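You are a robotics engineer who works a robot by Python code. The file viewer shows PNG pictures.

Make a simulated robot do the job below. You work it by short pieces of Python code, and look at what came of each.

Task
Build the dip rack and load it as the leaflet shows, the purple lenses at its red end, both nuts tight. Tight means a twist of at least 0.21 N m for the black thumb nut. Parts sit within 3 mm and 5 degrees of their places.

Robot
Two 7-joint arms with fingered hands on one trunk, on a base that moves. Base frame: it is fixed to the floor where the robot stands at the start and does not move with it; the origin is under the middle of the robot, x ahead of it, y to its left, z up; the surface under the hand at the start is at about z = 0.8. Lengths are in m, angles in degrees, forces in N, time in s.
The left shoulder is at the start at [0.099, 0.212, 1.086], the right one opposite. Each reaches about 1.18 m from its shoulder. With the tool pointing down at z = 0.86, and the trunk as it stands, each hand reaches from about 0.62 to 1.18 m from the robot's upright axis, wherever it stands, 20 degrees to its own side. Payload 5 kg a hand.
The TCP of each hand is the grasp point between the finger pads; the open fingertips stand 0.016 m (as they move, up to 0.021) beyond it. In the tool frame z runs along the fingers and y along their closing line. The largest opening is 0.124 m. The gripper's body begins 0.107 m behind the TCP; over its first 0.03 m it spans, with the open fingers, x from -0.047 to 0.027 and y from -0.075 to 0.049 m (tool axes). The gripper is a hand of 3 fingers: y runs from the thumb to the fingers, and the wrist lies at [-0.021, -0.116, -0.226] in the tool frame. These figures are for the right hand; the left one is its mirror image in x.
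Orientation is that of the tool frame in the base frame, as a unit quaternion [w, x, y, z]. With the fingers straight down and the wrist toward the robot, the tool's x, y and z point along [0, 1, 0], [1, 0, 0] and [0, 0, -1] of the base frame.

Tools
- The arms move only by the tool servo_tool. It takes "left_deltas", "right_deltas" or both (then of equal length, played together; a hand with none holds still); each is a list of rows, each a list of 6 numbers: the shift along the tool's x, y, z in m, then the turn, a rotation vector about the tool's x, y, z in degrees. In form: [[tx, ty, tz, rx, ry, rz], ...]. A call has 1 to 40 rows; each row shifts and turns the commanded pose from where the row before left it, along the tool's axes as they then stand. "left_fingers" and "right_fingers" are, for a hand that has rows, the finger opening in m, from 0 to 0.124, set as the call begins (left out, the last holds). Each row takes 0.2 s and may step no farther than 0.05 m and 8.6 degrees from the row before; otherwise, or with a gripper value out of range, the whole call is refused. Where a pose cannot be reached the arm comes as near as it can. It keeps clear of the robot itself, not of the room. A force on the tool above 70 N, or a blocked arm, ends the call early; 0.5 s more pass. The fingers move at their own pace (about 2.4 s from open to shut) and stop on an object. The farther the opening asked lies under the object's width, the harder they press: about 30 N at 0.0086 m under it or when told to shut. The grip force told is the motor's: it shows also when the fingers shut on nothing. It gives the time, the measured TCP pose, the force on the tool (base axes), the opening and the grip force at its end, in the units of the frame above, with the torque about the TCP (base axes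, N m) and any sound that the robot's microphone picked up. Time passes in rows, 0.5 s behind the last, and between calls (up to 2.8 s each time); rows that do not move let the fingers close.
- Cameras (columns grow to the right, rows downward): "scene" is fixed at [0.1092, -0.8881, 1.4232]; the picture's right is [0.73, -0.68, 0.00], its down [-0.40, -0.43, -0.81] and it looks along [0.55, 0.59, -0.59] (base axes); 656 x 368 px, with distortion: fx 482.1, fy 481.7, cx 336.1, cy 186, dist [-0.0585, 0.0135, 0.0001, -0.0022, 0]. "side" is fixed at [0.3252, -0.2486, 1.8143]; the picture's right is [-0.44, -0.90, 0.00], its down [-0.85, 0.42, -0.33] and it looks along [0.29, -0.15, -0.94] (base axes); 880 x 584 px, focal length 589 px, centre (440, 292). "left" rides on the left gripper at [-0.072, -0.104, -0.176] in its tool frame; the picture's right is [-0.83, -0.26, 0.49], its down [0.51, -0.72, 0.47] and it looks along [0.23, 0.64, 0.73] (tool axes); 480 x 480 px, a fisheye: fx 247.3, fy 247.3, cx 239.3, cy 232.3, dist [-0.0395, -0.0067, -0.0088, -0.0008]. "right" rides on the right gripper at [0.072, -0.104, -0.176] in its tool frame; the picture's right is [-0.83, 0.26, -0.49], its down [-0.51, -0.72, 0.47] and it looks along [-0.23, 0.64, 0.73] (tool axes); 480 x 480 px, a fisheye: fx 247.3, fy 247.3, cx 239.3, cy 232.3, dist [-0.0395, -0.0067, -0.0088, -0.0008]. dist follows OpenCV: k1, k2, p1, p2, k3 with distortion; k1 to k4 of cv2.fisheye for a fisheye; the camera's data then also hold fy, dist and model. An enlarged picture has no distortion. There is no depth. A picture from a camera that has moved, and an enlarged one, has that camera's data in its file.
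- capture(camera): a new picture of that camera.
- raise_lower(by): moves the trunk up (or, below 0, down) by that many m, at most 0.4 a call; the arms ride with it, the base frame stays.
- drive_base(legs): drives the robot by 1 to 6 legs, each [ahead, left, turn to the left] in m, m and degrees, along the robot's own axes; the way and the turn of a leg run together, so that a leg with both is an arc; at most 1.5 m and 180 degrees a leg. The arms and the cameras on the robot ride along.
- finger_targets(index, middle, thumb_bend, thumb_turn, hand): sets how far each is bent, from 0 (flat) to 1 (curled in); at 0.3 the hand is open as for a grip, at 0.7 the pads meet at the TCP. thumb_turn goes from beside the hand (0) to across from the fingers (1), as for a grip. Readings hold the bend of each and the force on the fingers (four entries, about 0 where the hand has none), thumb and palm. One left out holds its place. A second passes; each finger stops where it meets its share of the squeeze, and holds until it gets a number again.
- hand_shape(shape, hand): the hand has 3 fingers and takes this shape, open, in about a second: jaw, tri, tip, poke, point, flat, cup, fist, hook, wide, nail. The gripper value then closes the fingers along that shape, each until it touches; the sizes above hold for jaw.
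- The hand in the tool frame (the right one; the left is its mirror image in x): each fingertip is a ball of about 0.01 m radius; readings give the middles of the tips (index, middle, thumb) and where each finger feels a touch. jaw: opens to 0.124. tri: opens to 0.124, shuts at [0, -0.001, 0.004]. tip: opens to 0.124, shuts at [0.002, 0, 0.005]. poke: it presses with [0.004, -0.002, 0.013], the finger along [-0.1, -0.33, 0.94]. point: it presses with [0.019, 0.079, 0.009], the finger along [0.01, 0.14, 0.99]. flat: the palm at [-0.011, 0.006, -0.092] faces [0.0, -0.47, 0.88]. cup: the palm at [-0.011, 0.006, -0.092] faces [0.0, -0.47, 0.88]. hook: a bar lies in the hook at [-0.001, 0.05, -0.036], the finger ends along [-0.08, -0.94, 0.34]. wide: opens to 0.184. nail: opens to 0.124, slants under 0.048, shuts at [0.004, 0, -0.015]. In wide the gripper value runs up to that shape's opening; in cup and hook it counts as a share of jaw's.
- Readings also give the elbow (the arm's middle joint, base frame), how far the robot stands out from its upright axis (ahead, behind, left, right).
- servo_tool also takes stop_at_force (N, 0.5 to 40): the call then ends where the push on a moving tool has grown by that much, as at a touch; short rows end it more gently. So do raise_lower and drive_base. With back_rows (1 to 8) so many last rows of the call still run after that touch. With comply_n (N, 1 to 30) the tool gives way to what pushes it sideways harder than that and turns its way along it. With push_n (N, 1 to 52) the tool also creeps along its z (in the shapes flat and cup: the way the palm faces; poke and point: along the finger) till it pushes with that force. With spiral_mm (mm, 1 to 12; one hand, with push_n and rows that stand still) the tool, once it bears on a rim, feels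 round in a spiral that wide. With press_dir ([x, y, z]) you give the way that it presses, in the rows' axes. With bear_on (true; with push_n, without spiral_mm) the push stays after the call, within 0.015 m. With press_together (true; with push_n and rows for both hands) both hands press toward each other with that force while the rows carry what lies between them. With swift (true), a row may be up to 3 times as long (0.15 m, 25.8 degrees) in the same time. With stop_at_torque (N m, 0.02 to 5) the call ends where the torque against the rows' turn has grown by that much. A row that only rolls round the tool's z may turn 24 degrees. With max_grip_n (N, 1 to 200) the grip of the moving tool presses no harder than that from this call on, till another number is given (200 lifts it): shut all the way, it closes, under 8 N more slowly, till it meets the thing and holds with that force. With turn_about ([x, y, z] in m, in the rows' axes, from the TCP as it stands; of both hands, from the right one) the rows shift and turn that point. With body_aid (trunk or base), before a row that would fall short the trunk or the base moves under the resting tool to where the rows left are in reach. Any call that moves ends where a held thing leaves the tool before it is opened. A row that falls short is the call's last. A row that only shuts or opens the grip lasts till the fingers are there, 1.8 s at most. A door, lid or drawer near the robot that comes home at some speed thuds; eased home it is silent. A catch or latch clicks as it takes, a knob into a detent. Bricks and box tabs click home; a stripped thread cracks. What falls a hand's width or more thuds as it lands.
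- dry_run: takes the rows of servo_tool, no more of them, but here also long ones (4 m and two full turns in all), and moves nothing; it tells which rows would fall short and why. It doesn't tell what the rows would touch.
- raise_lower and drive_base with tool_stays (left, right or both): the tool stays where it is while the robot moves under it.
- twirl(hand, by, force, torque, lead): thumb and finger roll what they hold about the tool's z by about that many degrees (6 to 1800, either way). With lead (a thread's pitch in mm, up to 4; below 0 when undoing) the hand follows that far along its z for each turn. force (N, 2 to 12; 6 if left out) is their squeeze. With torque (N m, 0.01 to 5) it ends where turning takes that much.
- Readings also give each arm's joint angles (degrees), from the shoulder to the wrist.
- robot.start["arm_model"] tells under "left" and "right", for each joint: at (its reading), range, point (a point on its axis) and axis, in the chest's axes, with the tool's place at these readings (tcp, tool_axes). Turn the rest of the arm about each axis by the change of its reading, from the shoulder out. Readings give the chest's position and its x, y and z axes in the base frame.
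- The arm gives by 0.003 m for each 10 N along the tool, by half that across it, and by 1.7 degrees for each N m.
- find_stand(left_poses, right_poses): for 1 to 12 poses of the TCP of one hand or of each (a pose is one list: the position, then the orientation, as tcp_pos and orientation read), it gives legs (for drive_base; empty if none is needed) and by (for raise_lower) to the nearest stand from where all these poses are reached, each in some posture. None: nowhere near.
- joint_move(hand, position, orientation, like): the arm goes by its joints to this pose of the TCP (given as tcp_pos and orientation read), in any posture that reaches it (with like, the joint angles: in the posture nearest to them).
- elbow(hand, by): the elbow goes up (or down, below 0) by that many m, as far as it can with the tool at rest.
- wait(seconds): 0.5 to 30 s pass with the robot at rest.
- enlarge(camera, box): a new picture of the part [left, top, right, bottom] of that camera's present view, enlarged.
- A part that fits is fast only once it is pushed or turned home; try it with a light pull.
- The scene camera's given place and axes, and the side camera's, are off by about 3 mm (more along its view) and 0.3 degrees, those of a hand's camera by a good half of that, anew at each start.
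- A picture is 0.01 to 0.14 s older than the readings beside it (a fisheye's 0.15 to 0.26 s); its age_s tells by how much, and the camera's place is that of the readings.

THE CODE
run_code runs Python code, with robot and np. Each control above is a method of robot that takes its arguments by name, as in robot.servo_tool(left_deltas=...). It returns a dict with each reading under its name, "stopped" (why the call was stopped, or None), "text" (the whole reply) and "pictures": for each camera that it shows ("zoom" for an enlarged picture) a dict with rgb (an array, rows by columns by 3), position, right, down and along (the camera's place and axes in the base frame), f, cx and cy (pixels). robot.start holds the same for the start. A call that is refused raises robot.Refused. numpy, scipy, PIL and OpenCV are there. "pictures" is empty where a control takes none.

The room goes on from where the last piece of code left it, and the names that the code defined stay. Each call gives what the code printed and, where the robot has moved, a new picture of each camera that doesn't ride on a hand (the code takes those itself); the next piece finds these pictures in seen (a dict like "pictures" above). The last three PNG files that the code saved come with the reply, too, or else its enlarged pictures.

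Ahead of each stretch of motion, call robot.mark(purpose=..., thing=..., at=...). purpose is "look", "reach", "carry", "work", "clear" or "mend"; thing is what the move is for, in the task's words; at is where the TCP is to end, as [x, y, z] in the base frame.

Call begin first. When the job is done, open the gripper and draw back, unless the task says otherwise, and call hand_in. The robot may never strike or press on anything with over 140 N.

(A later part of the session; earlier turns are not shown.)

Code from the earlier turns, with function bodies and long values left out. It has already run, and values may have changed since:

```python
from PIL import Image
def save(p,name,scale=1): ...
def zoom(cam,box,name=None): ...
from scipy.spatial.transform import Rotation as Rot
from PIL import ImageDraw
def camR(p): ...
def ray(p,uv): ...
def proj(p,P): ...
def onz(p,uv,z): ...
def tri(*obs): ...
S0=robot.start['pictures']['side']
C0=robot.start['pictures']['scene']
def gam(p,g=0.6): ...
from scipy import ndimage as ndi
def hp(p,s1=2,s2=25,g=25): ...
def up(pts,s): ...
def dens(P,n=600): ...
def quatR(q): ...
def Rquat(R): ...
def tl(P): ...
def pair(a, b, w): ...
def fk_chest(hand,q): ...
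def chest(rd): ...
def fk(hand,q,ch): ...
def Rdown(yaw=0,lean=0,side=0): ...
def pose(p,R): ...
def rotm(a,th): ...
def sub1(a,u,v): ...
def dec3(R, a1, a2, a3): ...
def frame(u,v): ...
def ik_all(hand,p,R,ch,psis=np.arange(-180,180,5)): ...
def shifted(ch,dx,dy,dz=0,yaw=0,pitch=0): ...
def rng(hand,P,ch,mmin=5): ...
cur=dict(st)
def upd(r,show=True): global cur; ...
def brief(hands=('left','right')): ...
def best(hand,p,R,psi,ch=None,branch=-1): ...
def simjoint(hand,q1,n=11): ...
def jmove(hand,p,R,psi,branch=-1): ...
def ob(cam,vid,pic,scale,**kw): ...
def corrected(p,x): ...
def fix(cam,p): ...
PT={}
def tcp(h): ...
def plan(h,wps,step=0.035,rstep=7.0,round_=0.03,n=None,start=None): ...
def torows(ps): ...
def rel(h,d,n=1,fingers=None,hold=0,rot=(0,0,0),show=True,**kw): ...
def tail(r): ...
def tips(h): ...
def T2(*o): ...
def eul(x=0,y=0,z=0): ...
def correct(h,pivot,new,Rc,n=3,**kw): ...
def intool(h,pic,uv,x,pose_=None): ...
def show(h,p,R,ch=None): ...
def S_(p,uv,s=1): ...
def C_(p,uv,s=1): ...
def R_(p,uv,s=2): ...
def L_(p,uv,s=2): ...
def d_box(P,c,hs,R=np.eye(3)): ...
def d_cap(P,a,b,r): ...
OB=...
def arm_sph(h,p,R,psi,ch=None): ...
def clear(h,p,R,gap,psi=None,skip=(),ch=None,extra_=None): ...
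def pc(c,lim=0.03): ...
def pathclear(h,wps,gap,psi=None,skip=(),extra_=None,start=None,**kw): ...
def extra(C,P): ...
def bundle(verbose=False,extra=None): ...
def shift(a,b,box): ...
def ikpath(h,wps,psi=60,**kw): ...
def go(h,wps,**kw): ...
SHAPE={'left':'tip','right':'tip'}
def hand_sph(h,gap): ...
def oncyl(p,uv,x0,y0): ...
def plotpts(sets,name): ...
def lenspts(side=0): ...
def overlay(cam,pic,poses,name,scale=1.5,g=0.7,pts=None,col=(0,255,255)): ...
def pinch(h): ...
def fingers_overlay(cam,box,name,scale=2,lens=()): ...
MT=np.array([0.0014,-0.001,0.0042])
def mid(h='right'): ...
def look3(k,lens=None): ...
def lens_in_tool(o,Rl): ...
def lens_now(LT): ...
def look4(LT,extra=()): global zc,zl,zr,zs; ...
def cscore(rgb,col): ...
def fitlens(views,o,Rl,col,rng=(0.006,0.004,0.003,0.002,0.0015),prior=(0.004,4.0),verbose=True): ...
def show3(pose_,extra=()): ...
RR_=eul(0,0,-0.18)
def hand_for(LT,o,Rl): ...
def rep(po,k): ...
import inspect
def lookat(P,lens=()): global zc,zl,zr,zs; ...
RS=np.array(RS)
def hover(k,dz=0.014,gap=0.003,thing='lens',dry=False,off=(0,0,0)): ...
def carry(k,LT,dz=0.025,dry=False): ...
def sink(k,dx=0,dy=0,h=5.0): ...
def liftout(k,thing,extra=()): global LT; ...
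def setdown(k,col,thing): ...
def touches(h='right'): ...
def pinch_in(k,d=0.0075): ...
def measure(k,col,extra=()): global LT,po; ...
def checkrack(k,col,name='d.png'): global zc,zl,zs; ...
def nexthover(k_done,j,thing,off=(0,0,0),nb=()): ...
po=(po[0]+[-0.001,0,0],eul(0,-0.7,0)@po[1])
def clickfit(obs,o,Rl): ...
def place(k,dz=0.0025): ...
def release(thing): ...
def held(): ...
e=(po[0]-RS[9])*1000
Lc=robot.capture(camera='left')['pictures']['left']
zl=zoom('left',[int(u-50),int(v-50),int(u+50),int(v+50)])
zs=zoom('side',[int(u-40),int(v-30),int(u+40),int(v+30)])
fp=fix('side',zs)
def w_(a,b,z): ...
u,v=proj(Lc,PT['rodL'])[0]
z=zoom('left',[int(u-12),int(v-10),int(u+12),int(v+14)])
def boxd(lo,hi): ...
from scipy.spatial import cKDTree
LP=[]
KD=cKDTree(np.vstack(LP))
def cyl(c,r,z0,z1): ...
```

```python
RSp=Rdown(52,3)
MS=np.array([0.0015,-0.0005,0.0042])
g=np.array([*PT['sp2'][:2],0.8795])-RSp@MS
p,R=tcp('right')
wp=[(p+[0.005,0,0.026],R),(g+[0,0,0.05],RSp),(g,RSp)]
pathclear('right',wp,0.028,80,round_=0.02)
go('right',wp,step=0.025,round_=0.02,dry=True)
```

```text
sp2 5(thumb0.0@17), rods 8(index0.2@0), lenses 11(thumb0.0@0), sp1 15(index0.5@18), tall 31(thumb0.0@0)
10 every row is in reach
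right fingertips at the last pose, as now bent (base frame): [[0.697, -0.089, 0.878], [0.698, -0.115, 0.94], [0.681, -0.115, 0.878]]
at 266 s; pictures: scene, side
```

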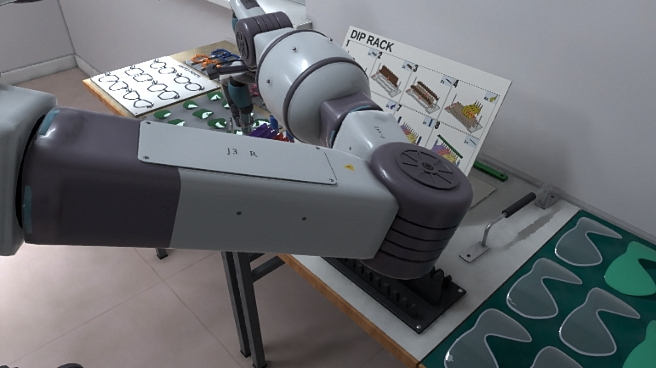

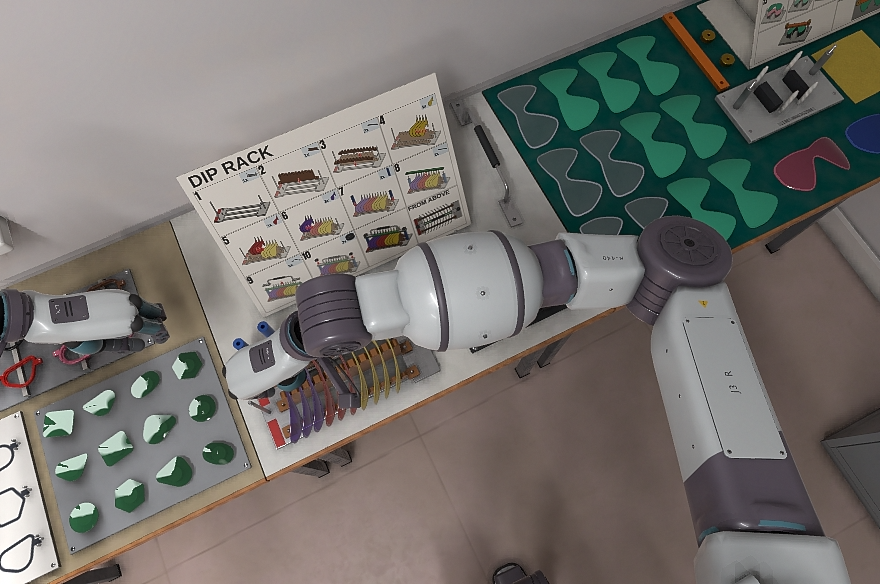

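```python
robot.mark(purpose='reach',thing='blue spacer',at=g.tolist())
wp=[(p+[0.005,0,0.028],R),(g+[0,0,0.055],RSp),(g+[0,0,0.004],RSp)]
go('right',wp,fingers=0.030,step=0.022,round_=0.018,hold=2);tips('right')
def cylpts(top,ax=(0,0,-1),L=0.0875,r=0.009):
    ax=np.array(ax,float);ax/=np.linalg.norm(ax);a=np.cross(ax,[0,1,0]);a/=np.linalg.norm(a);b=np.cross(ax,a);th=np.linspace(0,2*np.pi,36,endpoint=False)
    c=np.outer(np.cos(th),a)*r+np.outer(np.sin(th),b)*r
    return np.vstack([top+c,top+ax*L+c]+[top+ax*L*t for t in np.linspace(0,1,15)])
def ov(cam,pic,name,dots=None,pts=None,scale=1.7,g=0.7):
    im=Image.fromarray(gam(pic,g));im=im.resize((int(im.width*scale),int(im.height*scale)),Image.LANCZOS);dr=ImageDraw.Draw(im);fp=fix(cam,pic)
    if dots is not None:
        for x,y in (proj(fp,dots)+.5)*scale-.5: dr.ellipse([x-0.9,y-0.9,x+0.9,y+0.9],fill=(255,255,0))
    if pts is not None:
        for x,y in (proj(fp,np.array(pts))+.5)*scale-.5: dr.line([x-5,y,x+5,y],fill=(0,255,0));dr.line([x,y-5,x,y+5],fill=(0,255,0))
    im.save(name)
def zat(cam,P,rad):
    pic=S0 if cam=='side' else C0 if cam=='scene' else robot.capture(camera=cam)['pictures'][cam]
    u,v=proj(pic,np.array(P))[0];w=max(6,int(round(rad/np.linalg.norm(np.array(P)-pic['position'])*pic['f'])));H,W=pic['rgb'].shape[:2]
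    u=int(np.clip(u,w,W-w));v=int(np.clip(v,w,H-w))
    return zoom(cam,[u-w,v-w,u+w,v+w])
def tipsb(h):
    p,R=tcp(h);return p+np.array(cur[h+'_fingertips'])@R.T
T=tipsb('right')[[0,2]];print('mid-sp',((T.mean(0)-PT['sp2'])*1000).round(1))
for cam,n in(('left','a.png'),('right','b.png'),('scene','c.png')):
    ov(cam,zat(cam,PT['sp2'],0.05),n,cylpts(PT['sp2']),T)
```

```text
t 268.8 stopped: None | base [-0.0308, -0.218, 0.3] chest [0.0221, -0.2164, 1.2579] 26.3
right [0.6907, -0.1018, 0.887] [0.005, 0.325, 0.945, 0.023] F [0.2, 0.4, 0.0] M [0.01, -0.04, 0.02] gap 0.0296 grip 0.0 tip
    q [92.5, 27.3, -76.8, 100.3, 56.5, -57.6, 21.0] elbow [0.4464, -0.6165, 1.0789]
   >> ['left_mean force: [0.26, -0.34, 0.28]', 'right_mean force: [0.22, -0.17, -0.43]']
right tips tool [[0.0023, 0.0245, 0.0057], [-0.0118, -0.0039, -0.0565], [0.0002, -0.0261, 0.0041]] 
   base [[0.7041, -0.0809, 0.8825], [0.6962, -0.1144, 0.9432], [0.6746, -0.1221, 0.8817]] forces [0.0, 0.0, 0.0, 0.1, 0.0, 0.0]
mid-sp [-0.8 -1.9 -5.8]
at 269 s; pictures: scene, side, a.png, b.png, c.png
```

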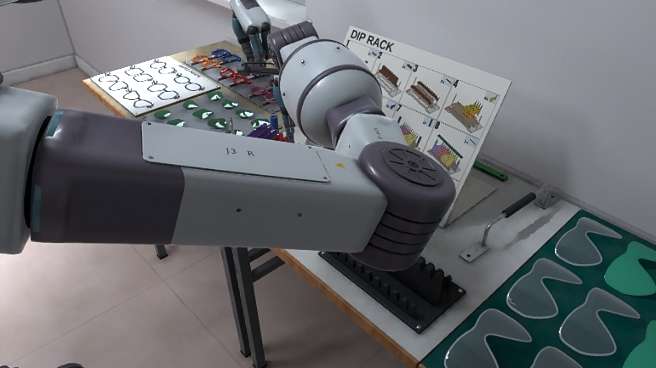

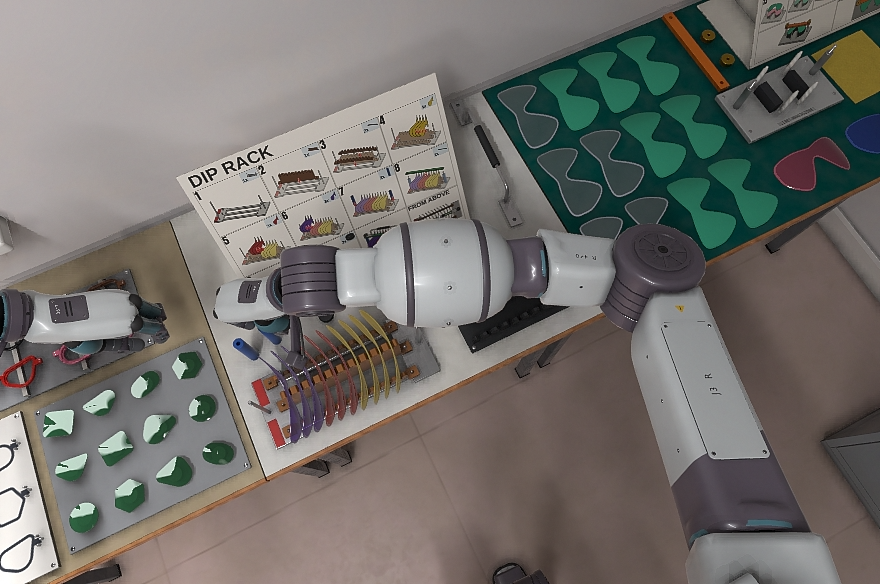

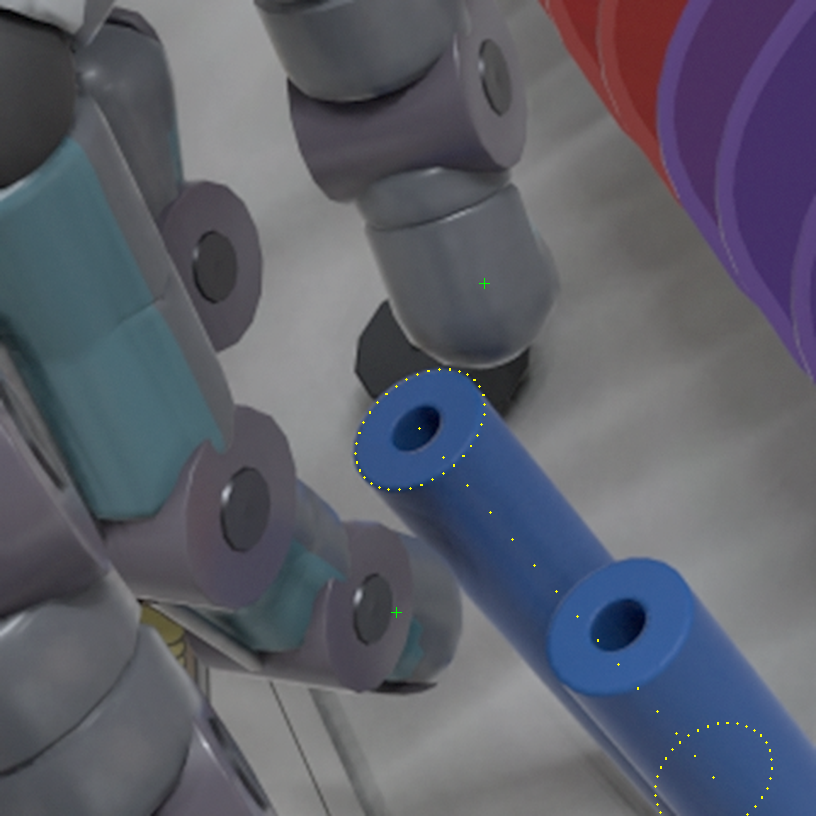

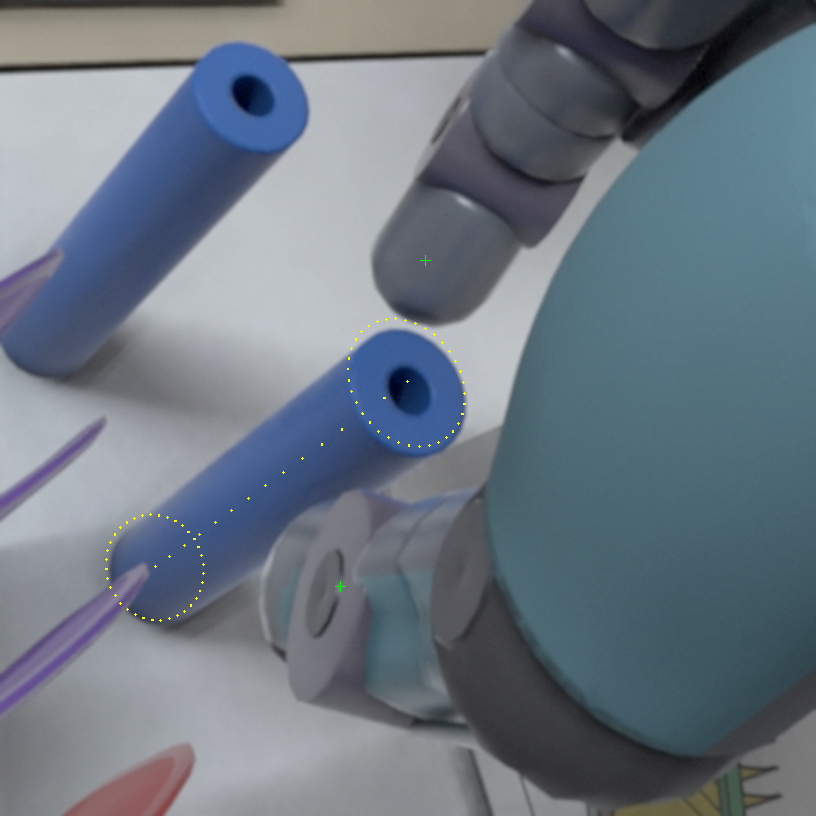

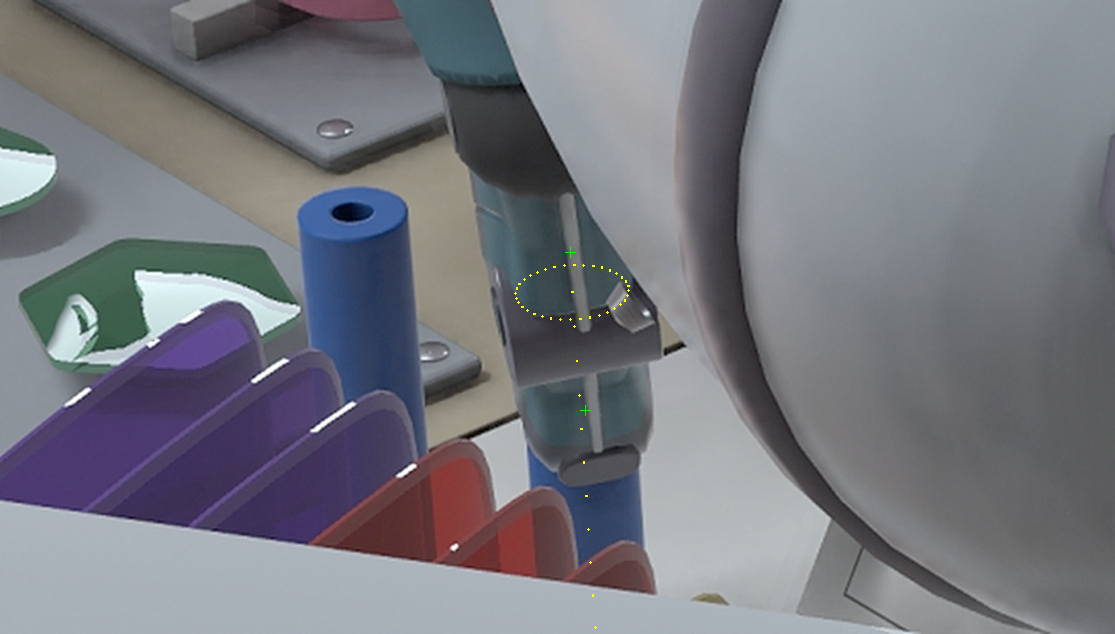

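```python
p,R=tcp('right')
rows=torows([(p,R),(p+[0.0002,0.0006,-0.003],R)])+[[0.]*6]*2
r=robot.servo_tool(right_deltas=rows);upd(r,False)
r=robot.servo_tool(right_deltas=[[0.]*6]*2,right_fingers=0.0,max_grip_n=10);upd(r,False);brief(['right']);tail(r);tips('right')
p,R=tcp('right');ST=R.T@(PT['sp2']-p);SA=R.T@np.array([0,0,-1.]);print('top in tool',ST*1000)
assert cur['right_finger_gap']>0.012
top=np.array([*PT['rodR'][:2],0.9205+0.0875+0.005]);g=top-RSp@ST
robot.mark(purpose='carry',thing='blue spacer',at=(g-[0,0,0.115]).tolist())
wp=[(np.array([p[0],p[1],g[2]+0.012]),R),(g+[0,0,0.012],RSp),(g,RSp)]
go('right',wp,step=0.03,round_=0.03,dry=True)
go('right',wp,step=0.03,round_=0.03,hold=2);tips('right')
def spnow(h):
    p,R=tcp(h);return p+R@ST,R@SA
def looksp(h,rod,cams=('scene','left','right')):
    t,a=spnow(h);Z={}
    for cam,n in zip(cams,('a.png','b.png','c.png')):
        Z[cam]=zat(cam,t+a*0.06,0.06);ov(cam,Z[cam],n,cylpts(t,a),[rod],scale=1.7 if cam!='side' else 1.2)
    return Z
Z=looksp('right',PT['rodR'])
```

```text
t 271.5 stopped: None | base [-0.0308, -0.218, 0.3] chest [0.0222, -0.2164, 1.2579] 26.3
right [0.6921, -0.0994, 0.8831] [0.005, 0.325, 0.945, 0.023] F [-0.2, -0.9, -0.3] M [0.03, -0.01, 0.01] gap 0.0134 grip 9.9 tip
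    q [92.2, 27.3, -76.9, 100.2, 56.3, -57.4, 21.0] elbow [0.4472, -0.6155, 1.0791]
   >> ['left_mean force: [0.17, 0.21, 0.09]', 'right_mean force: [-0.05, -0.08, 0.1]', 'right_touch: [[0.0015, 0.0089, 0.0052], -, [0.0003, -0.0068, 0.0046]]']
right tips tool [[0.0034, 0.0154, 0.0051], [-0.0127, -0.0032, -0.0678], [0.0002, -0.0155, 0.0028]] 
   base [[0.699, -0.085, 0.8787], [0.6985, -0.1125, 0.9506], [0.6825, -0.1114, 0.8796]] forces [8.0, 0.0, 0.0, 0.1, 8.0, 0.0]
top in tool [ 1.4986 -1.1163 -4.8274]
16 every row is in reach
right fingertips at the last pose, as now bent (base frame): [[0.581, -0.31, 1.005], [0.578, -0.338, 1.077], [0.563, -0.338, 1.005]]
t 275.2 stopped: None | base [-0.0308, -0.2179, 0.3] chest [0.0206, -0.216, 1.2595] 26.2
right [0.5732, -0.3259, 1.0076] [0.01, 0.326, 0.945, 0.023] F [1.5, -0.7, 0.2] M [0.01, 0.05, -0.01] gap 0.0136 grip 10.0 tip
    q [94.2, 59.3, -67.7, 127.7, 72.6, -60.5, 15.9] elbow [0.2969, -0.8205, 1.1608]
   >> ['left_mean force: [0.35, -0.24, -0.24]', 'right_mean force: [-0.09, -0.21, -0.23]', 'right_touch: [[0.0035, 0.0086, 0.0046], -, [0.001, -0.0069, 0.0045]]']
right tips tool [[0.0034, 0.0154, 0.0051], [-0.0118, -0.0024, -0.0707], [0.0021, -0.0155, 0.0036]] 
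   base [[0.5802, -0.3115, 1.0033], [0.5786, -0.3377, 1.0781], [0.5621, -0.3367, 1.0032]] forces [8.3, 0.0, 0.1, 0.0, 8.2, 0.0]
at 275 s; pictures: scene, side, a.png, b.png, c.png
```

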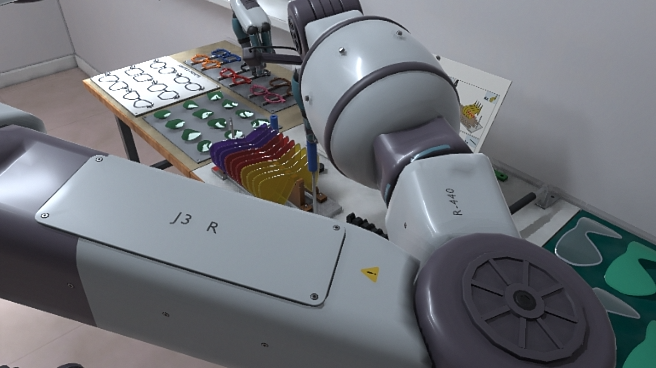

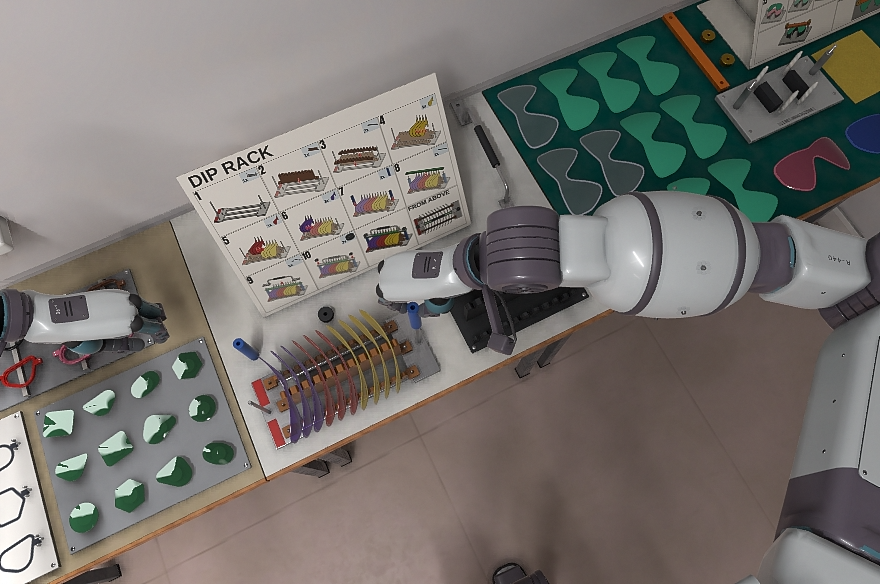

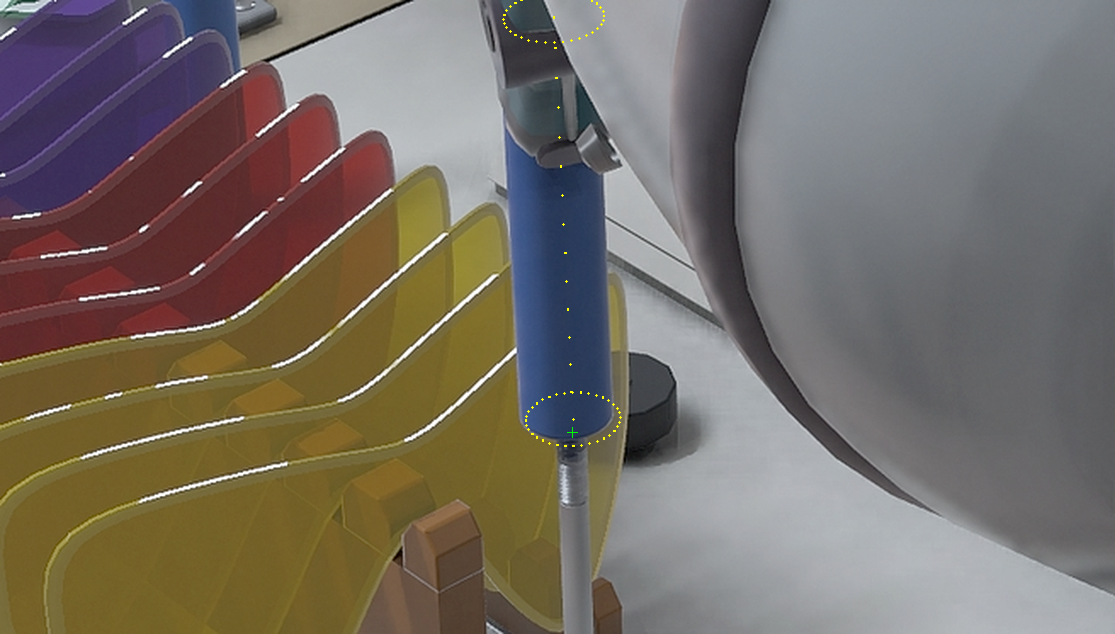

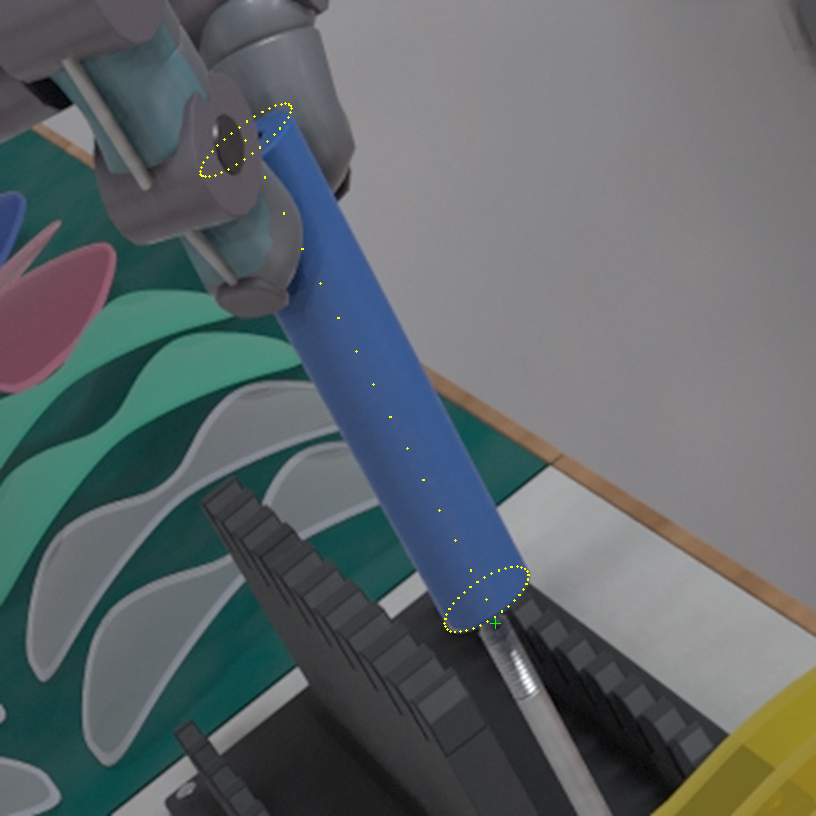

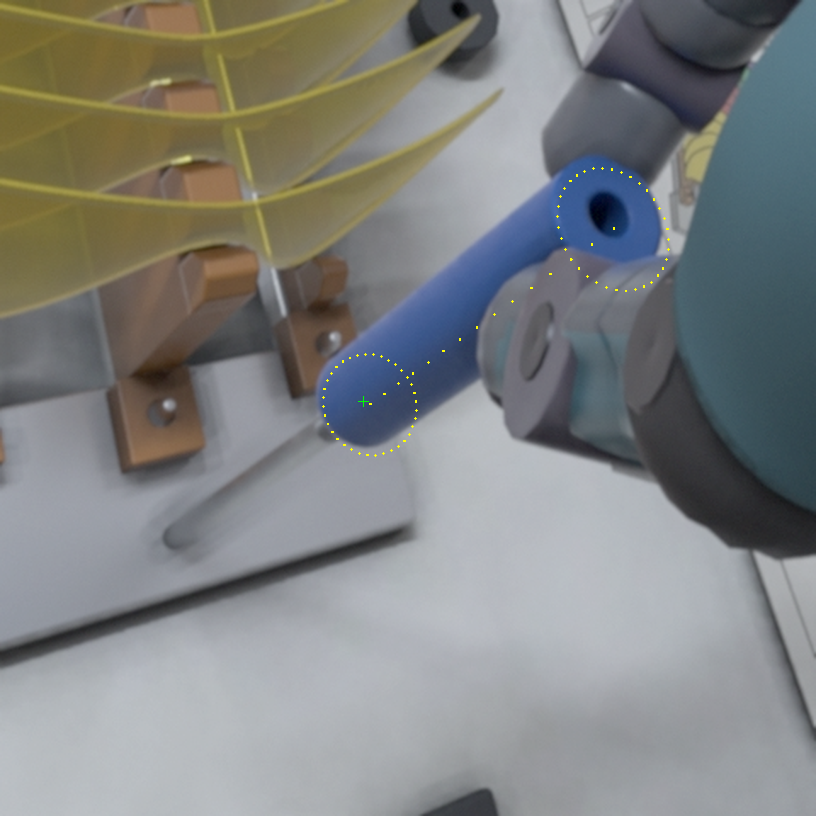

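```python
def strip(cam,pic,base,z0,z1,half=0.016,res=0.0001):
    fp=fix(cam,pic);d=np.array(base)[:2]-fp['position'][:2];d/=np.linalg.norm(d);e=np.array([d[1],-d[0],0])
    s=np.arange(-half,half+1e-9,res);zz=np.arange(z1,z0,-res*2)
    P=np.array([base[0],base[1],0])+s[None,:,None]*e+zz[:,None,None]*np.array([0,0,1.])
    uv=proj(fp,P.reshape(-1,3));im=np.stack([ndi.map_coordinates(pic['rgb'][:,:,c].astype(float),[uv[:,1],uv[:,0]],order=1) for c in range(3)],-1).reshape(len(zz),len(s),3)
    return im,s,zz,e
def centre(im,s,zz,za,zb,wid,tol=0.0007):
    m=(zz>=za)&(zz<=zb);pr=im[m].mean(0);g=np.linalg.norm(ndi.gaussian_filter1d(pr,1.5,axis=0,order=1),axis=1)
    bestv=None
    for w in np.arange(wid-tol,wid+tol+1e-9,0.0001):
        n=int(round(w/(s[1]-s[0])));v=np.sqrt(g[:-n]*g[n:]);c=(s[:-n]+s[n:])/2;v=v*(np.abs(c)<0.005);i=v.argmax()
        if bestv is None or v[i]>bestv[0]: bestv=(v[i],c[i],w)
    return bestv[1]*1000,bestv[2]*1000
def strips(Z,base,z0=0.86,z1=1.0,name='a.png'):
    out={};ims=[]
    for cam,pic in Z.items():
        im,s,zz,e=strip(cam,pic,base,z0,z1);out[cam]=(im,s,zz,e);I=Image.fromarray((255*(im/255)**0.7).astype(np.uint8));dr=ImageDraw.Draw(I)
        for z in np.arange(z0,z1+1e-6,0.01):
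            y=(z1-z)/0.0002;dr.line([0,y,8,y],fill=(255,255,0));dr.text((10,y-5),'%.2f'%z,fill=(255,255,0))
            for x in(160,130,190,70,250): dr.line([x,y-3,x,y+3],fill=(0,255,0))
        dr.text((100,2),cam+' e=%.2f,%.2f'%(e[0],e[1]),fill=(255,0,0));ims.append(np.array(I))
    Image.fromarray(np.hstack(ims)).save(name);return out
def zall(base,cams=('scene','left','right','side'),zc_=0.94,rad=0.065):
    return {c:zat(c,[base[0],base[1],zc_],rad if c not in('side','right') else rad*0.7) for c in cams}
Z=zall(PT['rodR']);SS=strips(Z,PT['rodR'])
```

```text
at 275 s; pictures: a.png
```

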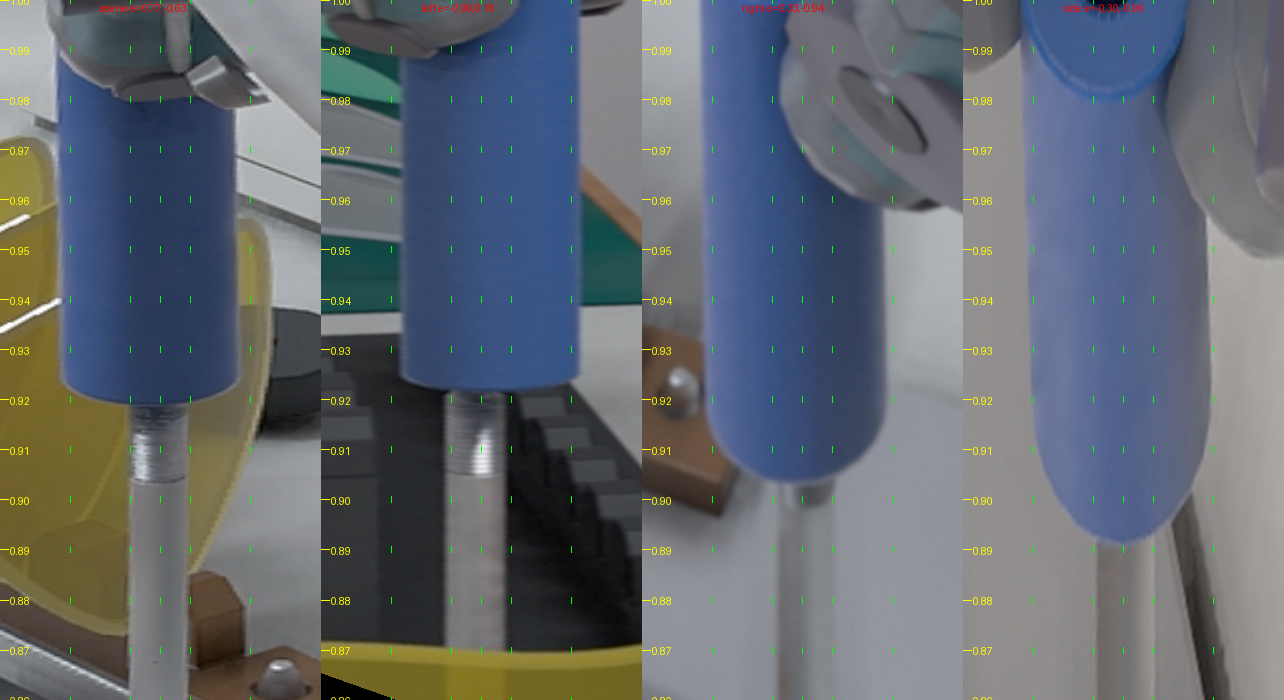

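```python
def spoff(SS,spec):
    A=[];b=[];t=[]
    for cam,(rz,s1,s2) in spec.items():
        im,s,zz,e=SS[cam];cr=centre(im,s,zz,*rz,0.006);c1=centre(im,s,zz,*s1,0.018);c2=centre(im,s,zz,*s2,0.018)
        sl=(c2[0]-c1[0])/(np.mean(s2)-np.mean(s1))/1000;cb=c1[0]+sl*(0.925-np.mean(s1))*1000
        print(cam,e[:2].round(2),'rod',np.round(cr,2),'sp',np.round(c1,2),np.round(c2,2),'off',round(cb-cr[0],2),'tilt deg',round(np.degrees(sl),2))
        A.append(e[:2]);b.append(cb-cr[0]);t.append(sl)
    A=np.array(A);x=np.linalg.lstsq(A,np.array(b),rcond=None)[0];tl=np.linalg.lstsq(A,np.array(t),rcond=None)[0]
    print('bottom off mm',x.round(2),'res',(A@x-b).round(2),'tilt (top toward) deg',np.degrees(tl).round(2));return x/1000,tl
off,tl=spoff(SS,{'scene':((0.88,0.90),(0.926,0.936),(0.965,0.975)),'left':((0.885,0.903),(0.926,0.936),(0.975,0.985)),'right':((0.87,0.895),(0.925,0.933),(0.948,0.956)),'side':((0.87,0.888),(0.925,0.933),(0.948,0.956))})
```

```text
scene [ 0.77 -0.63] rod [-0.2  6. ] sp [-1.3 17.6] [-1.35 17.7 ] off -1.09 tilt deg -0.07
left [-0.99  0.16] rod [-0.6  5.8] sp [ 0.8 18. ] [ 1.1 17.4] off 1.36 tilt deg 0.35
right [ 0.33 -0.94] rod [0.35 5.7 ] sp [-0.7 18.2] [-0.9 18.2] off -1.02 tilt deg -0.5
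side [-0.3  -0.96] rod [0.2 5.8] sp [-0.3 18. ] [-0.6 18. ] off -0.45 tilt deg -0.75
bottom off mm [-1.08  0.7 ] res [-0.19 -0.18 -0.01  0.1 ] tilt (top toward) deg [0.03 0.59]
at 275 s; pictures: none, as the robot has not moved
```

```python
def thread(h,rod,off,tl,depth=0.025,zb=0.925,f=3.0):
    p,R=tcp(h);Rc=Rot.from_rotvec([tl[1],-tl[0],0]).as_matrix();piv=np.array([rod[0]+off[0],rod[1]+off[1],zb]);new=np.array([rod[0],rod[1],zb])
    p1=new+Rc@(p-piv);R1=Rc@R
    ps=[(p,R),(p1,R1)]+[(p1-[0,0,z],R1) for z in(0.002,0.005,0.008,0.012,0.018,depth)]
    r=robot.servo_tool(**{h+'_deltas':torows(ps)},stop_at_force=f);upd(r,False);brief([h]);tail(r);return r
r=thread('right',PT['rodR'],off,tl);tips('right')
Z=zall(PT['rodR']);SS=strips(Z,PT['rodR'])
```

```text
t 277.2 stopped: None | base [-0.0308, -0.218, 0.3] chest [0.0202, -0.2164, 1.2595] 26.2
right [0.5746, -0.3258, 0.9834] [0.008, 0.326, 0.945, 0.029] F [0.5, -0.1, -0.9] M [-0.01, 0.01, -0.01] gap 0.0136 grip 9.8 tip
    q [91.7, 59.6, -68.3, 127.2, 70.6, -58.0, 15.2] elbow [0.2928, -0.822, 1.1509]
   >> ['right_touch: [[0.0028, 0.0096, 0.005], -, [0.0012, -0.0072, 0.0042]]']
right tips tool [[0.0034, 0.0154, 0.0051], [-0.0118, -0.0024, -0.0707], [0.0021, -0.0155, 0.0036]] 
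   base [[0.5816, -0.3113, 0.9792], [0.58, -0.3385, 1.0538], [0.5635, -0.3365, 0.9789]] forces [8.3, 0.0, 0.0, 0.1, 8.3, 0.0]
at 277 s; pictures: scene, side, a.png
```

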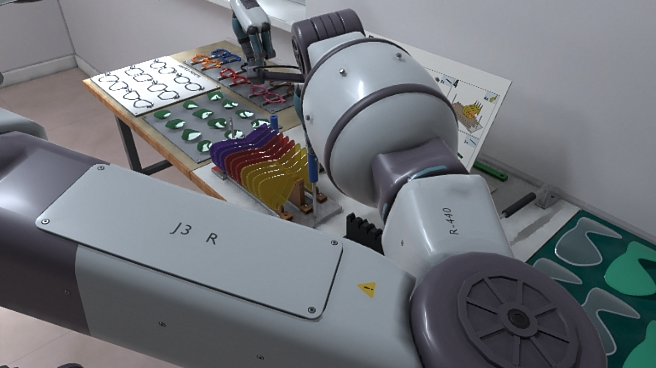

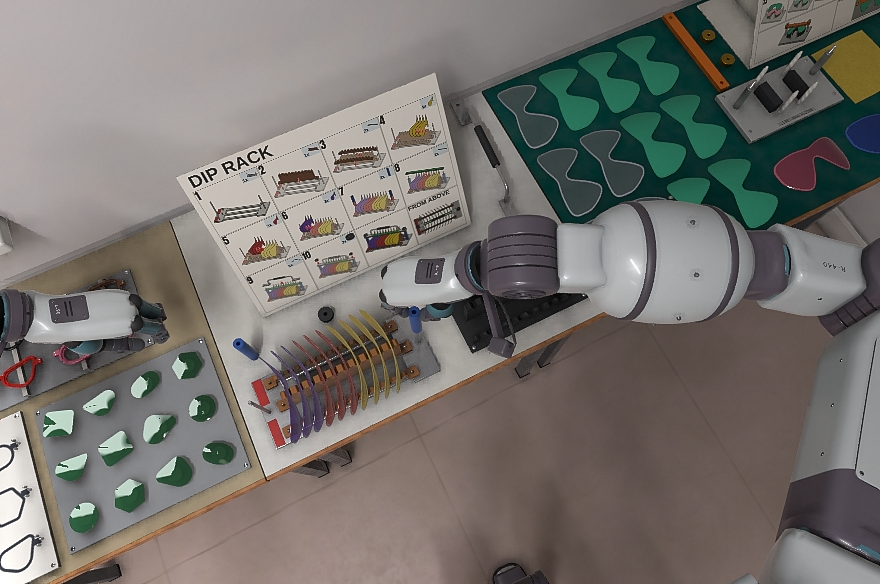

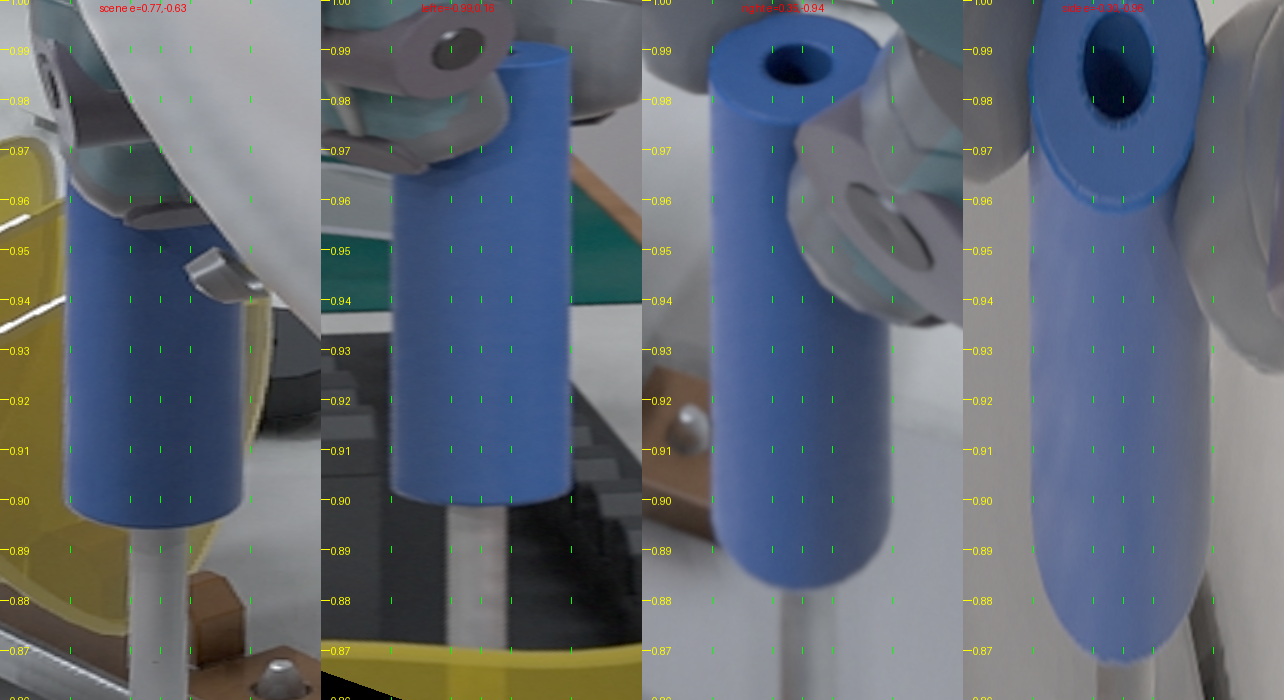

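```python
r=rel('right',[0.0003,-0.0004,-0.092],n=10,stop_at_force=5.0);tips('right')
print('spacer top',spnow('right')[0])
u,v=proj(C0,[0.573,-0.325,0.85])[0];z=zoom('scene',[int(u-50),int(v-40),int(u+50),int(v+30)]);ov('scene',z,'a.png',cylpts(np.array([*PT['rodR'][:2],0.8975])),scale=2)
```

```text
t 281.4 stopped: None | base [-0.0308, -0.218, 0.3] chest [0.0226, -0.2171, 1.2581] 26.4
right [0.5734, -0.3282, 0.8932] [0.009, 0.328, 0.944, 0.03] F [-0.8, -0.6, 4.0] M [-0.01, 0.02, -0.02] gap 0.0137 grip 9.8 tip
    q [85.1, 59.1, -72.4, 124.7, 62.5, -51.2, 14.5] elbow [0.282, -0.8203, 1.1166]
   >> ['right_touch: [[0.0029, 0.0095, 0.0045], -, [0.0012, -0.0072, 0.0035]]']
right tips tool [[0.0034, 0.0154, 0.0051], [-0.0118, -0.0024, -0.0707], [0.0021, -0.0155, 0.0036]] 
   base [[0.5805, -0.3138, 0.8891], [0.5786, -0.341, 0.9636], [0.5623, -0.3389, 0.8886]] forces [8.4, 0.0, 0.1, 0.0, 8.9, 0.0]
spacer top [ 0.5714 -0.3284  0.898 ]
at 281 s; pictures: scene, side, a.png
```

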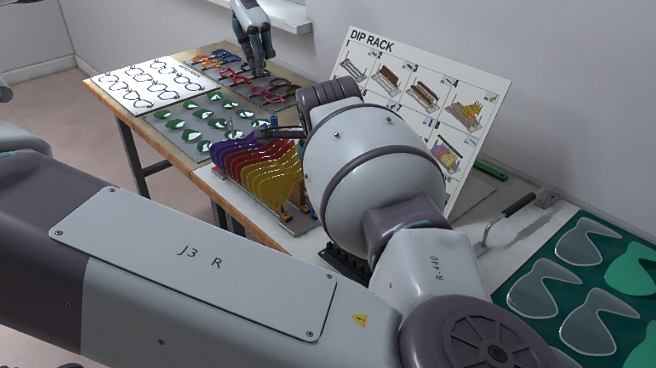

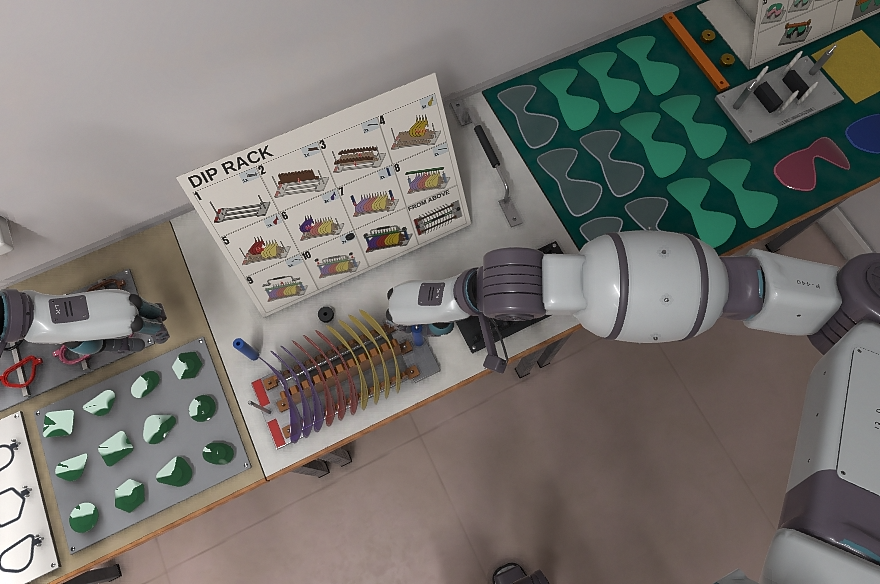

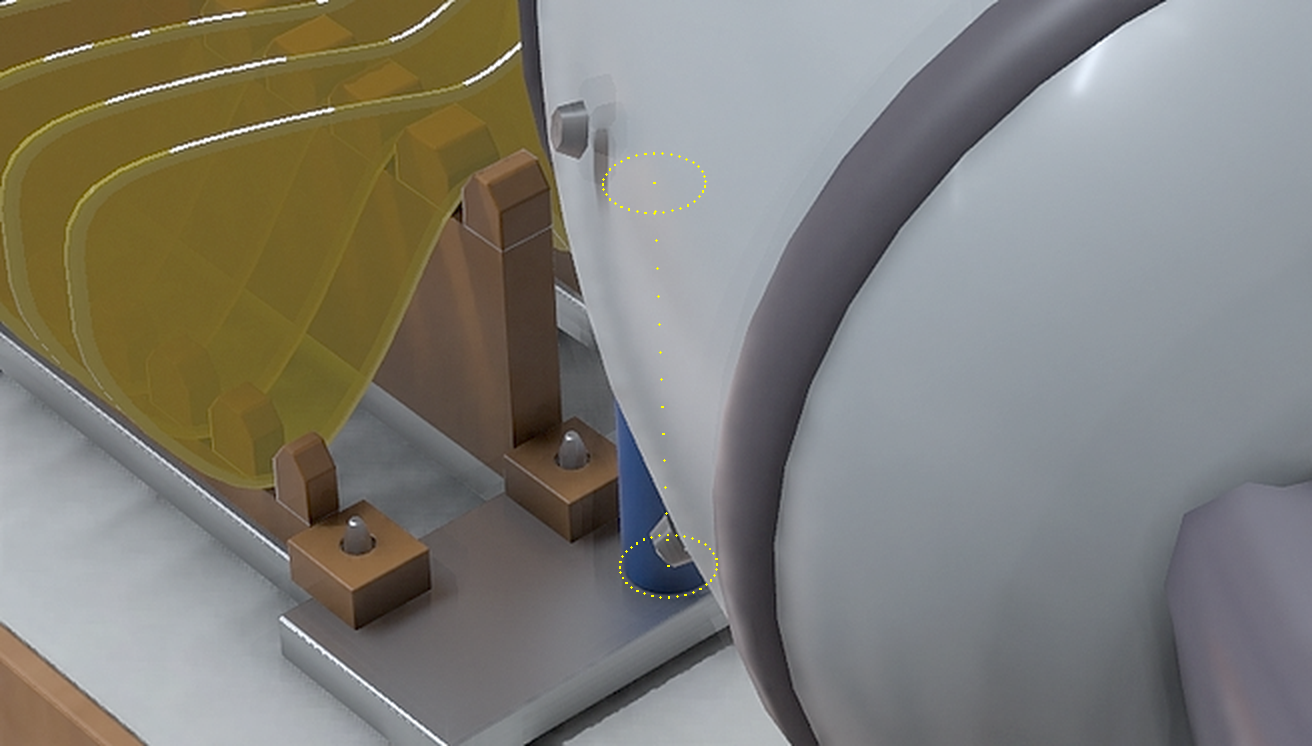

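```python
zb=zoom('scene',[440,130,570,240]);ov('scene',zb,'a.png',scale=2,g=0.6,pts=[[0.975,-0.497,0.807],PT['hdF']])
zs=zoom('side',[410,55,540,240]);ov('side',zs,'b.png',scale=1.5,g=0.7,pts=[[0.975,-0.497,0.807],PT['hdF'],PT['hdN']])
import inspect
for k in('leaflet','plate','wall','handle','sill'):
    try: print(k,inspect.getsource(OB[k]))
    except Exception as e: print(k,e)
```

```text
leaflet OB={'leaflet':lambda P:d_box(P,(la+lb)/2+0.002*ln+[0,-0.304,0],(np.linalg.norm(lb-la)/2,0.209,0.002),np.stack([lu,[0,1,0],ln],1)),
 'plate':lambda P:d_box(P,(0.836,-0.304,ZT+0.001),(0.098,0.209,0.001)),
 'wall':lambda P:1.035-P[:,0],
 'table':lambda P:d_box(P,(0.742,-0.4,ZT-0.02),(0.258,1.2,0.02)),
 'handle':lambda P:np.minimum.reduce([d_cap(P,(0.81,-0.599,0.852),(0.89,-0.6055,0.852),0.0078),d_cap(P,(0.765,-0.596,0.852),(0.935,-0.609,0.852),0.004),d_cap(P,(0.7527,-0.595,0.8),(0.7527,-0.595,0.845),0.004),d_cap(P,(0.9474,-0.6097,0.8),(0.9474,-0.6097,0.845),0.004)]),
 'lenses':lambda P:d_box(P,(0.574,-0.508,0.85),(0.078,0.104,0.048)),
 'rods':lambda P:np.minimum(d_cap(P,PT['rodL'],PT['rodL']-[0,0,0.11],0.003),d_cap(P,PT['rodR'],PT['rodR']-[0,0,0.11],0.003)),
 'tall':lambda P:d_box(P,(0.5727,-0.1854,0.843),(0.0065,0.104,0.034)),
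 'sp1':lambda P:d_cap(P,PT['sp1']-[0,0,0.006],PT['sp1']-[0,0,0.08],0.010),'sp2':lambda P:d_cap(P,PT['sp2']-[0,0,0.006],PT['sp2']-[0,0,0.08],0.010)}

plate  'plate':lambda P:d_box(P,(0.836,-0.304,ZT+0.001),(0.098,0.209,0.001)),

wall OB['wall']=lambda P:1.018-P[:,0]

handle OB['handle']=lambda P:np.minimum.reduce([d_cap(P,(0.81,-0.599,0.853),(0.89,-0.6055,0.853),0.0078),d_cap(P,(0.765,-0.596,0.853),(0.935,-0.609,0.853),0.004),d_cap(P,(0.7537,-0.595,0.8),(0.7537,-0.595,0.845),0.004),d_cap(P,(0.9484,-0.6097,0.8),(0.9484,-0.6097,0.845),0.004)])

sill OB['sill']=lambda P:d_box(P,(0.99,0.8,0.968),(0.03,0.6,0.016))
at 281 s; pictures: a.png, b.png
```

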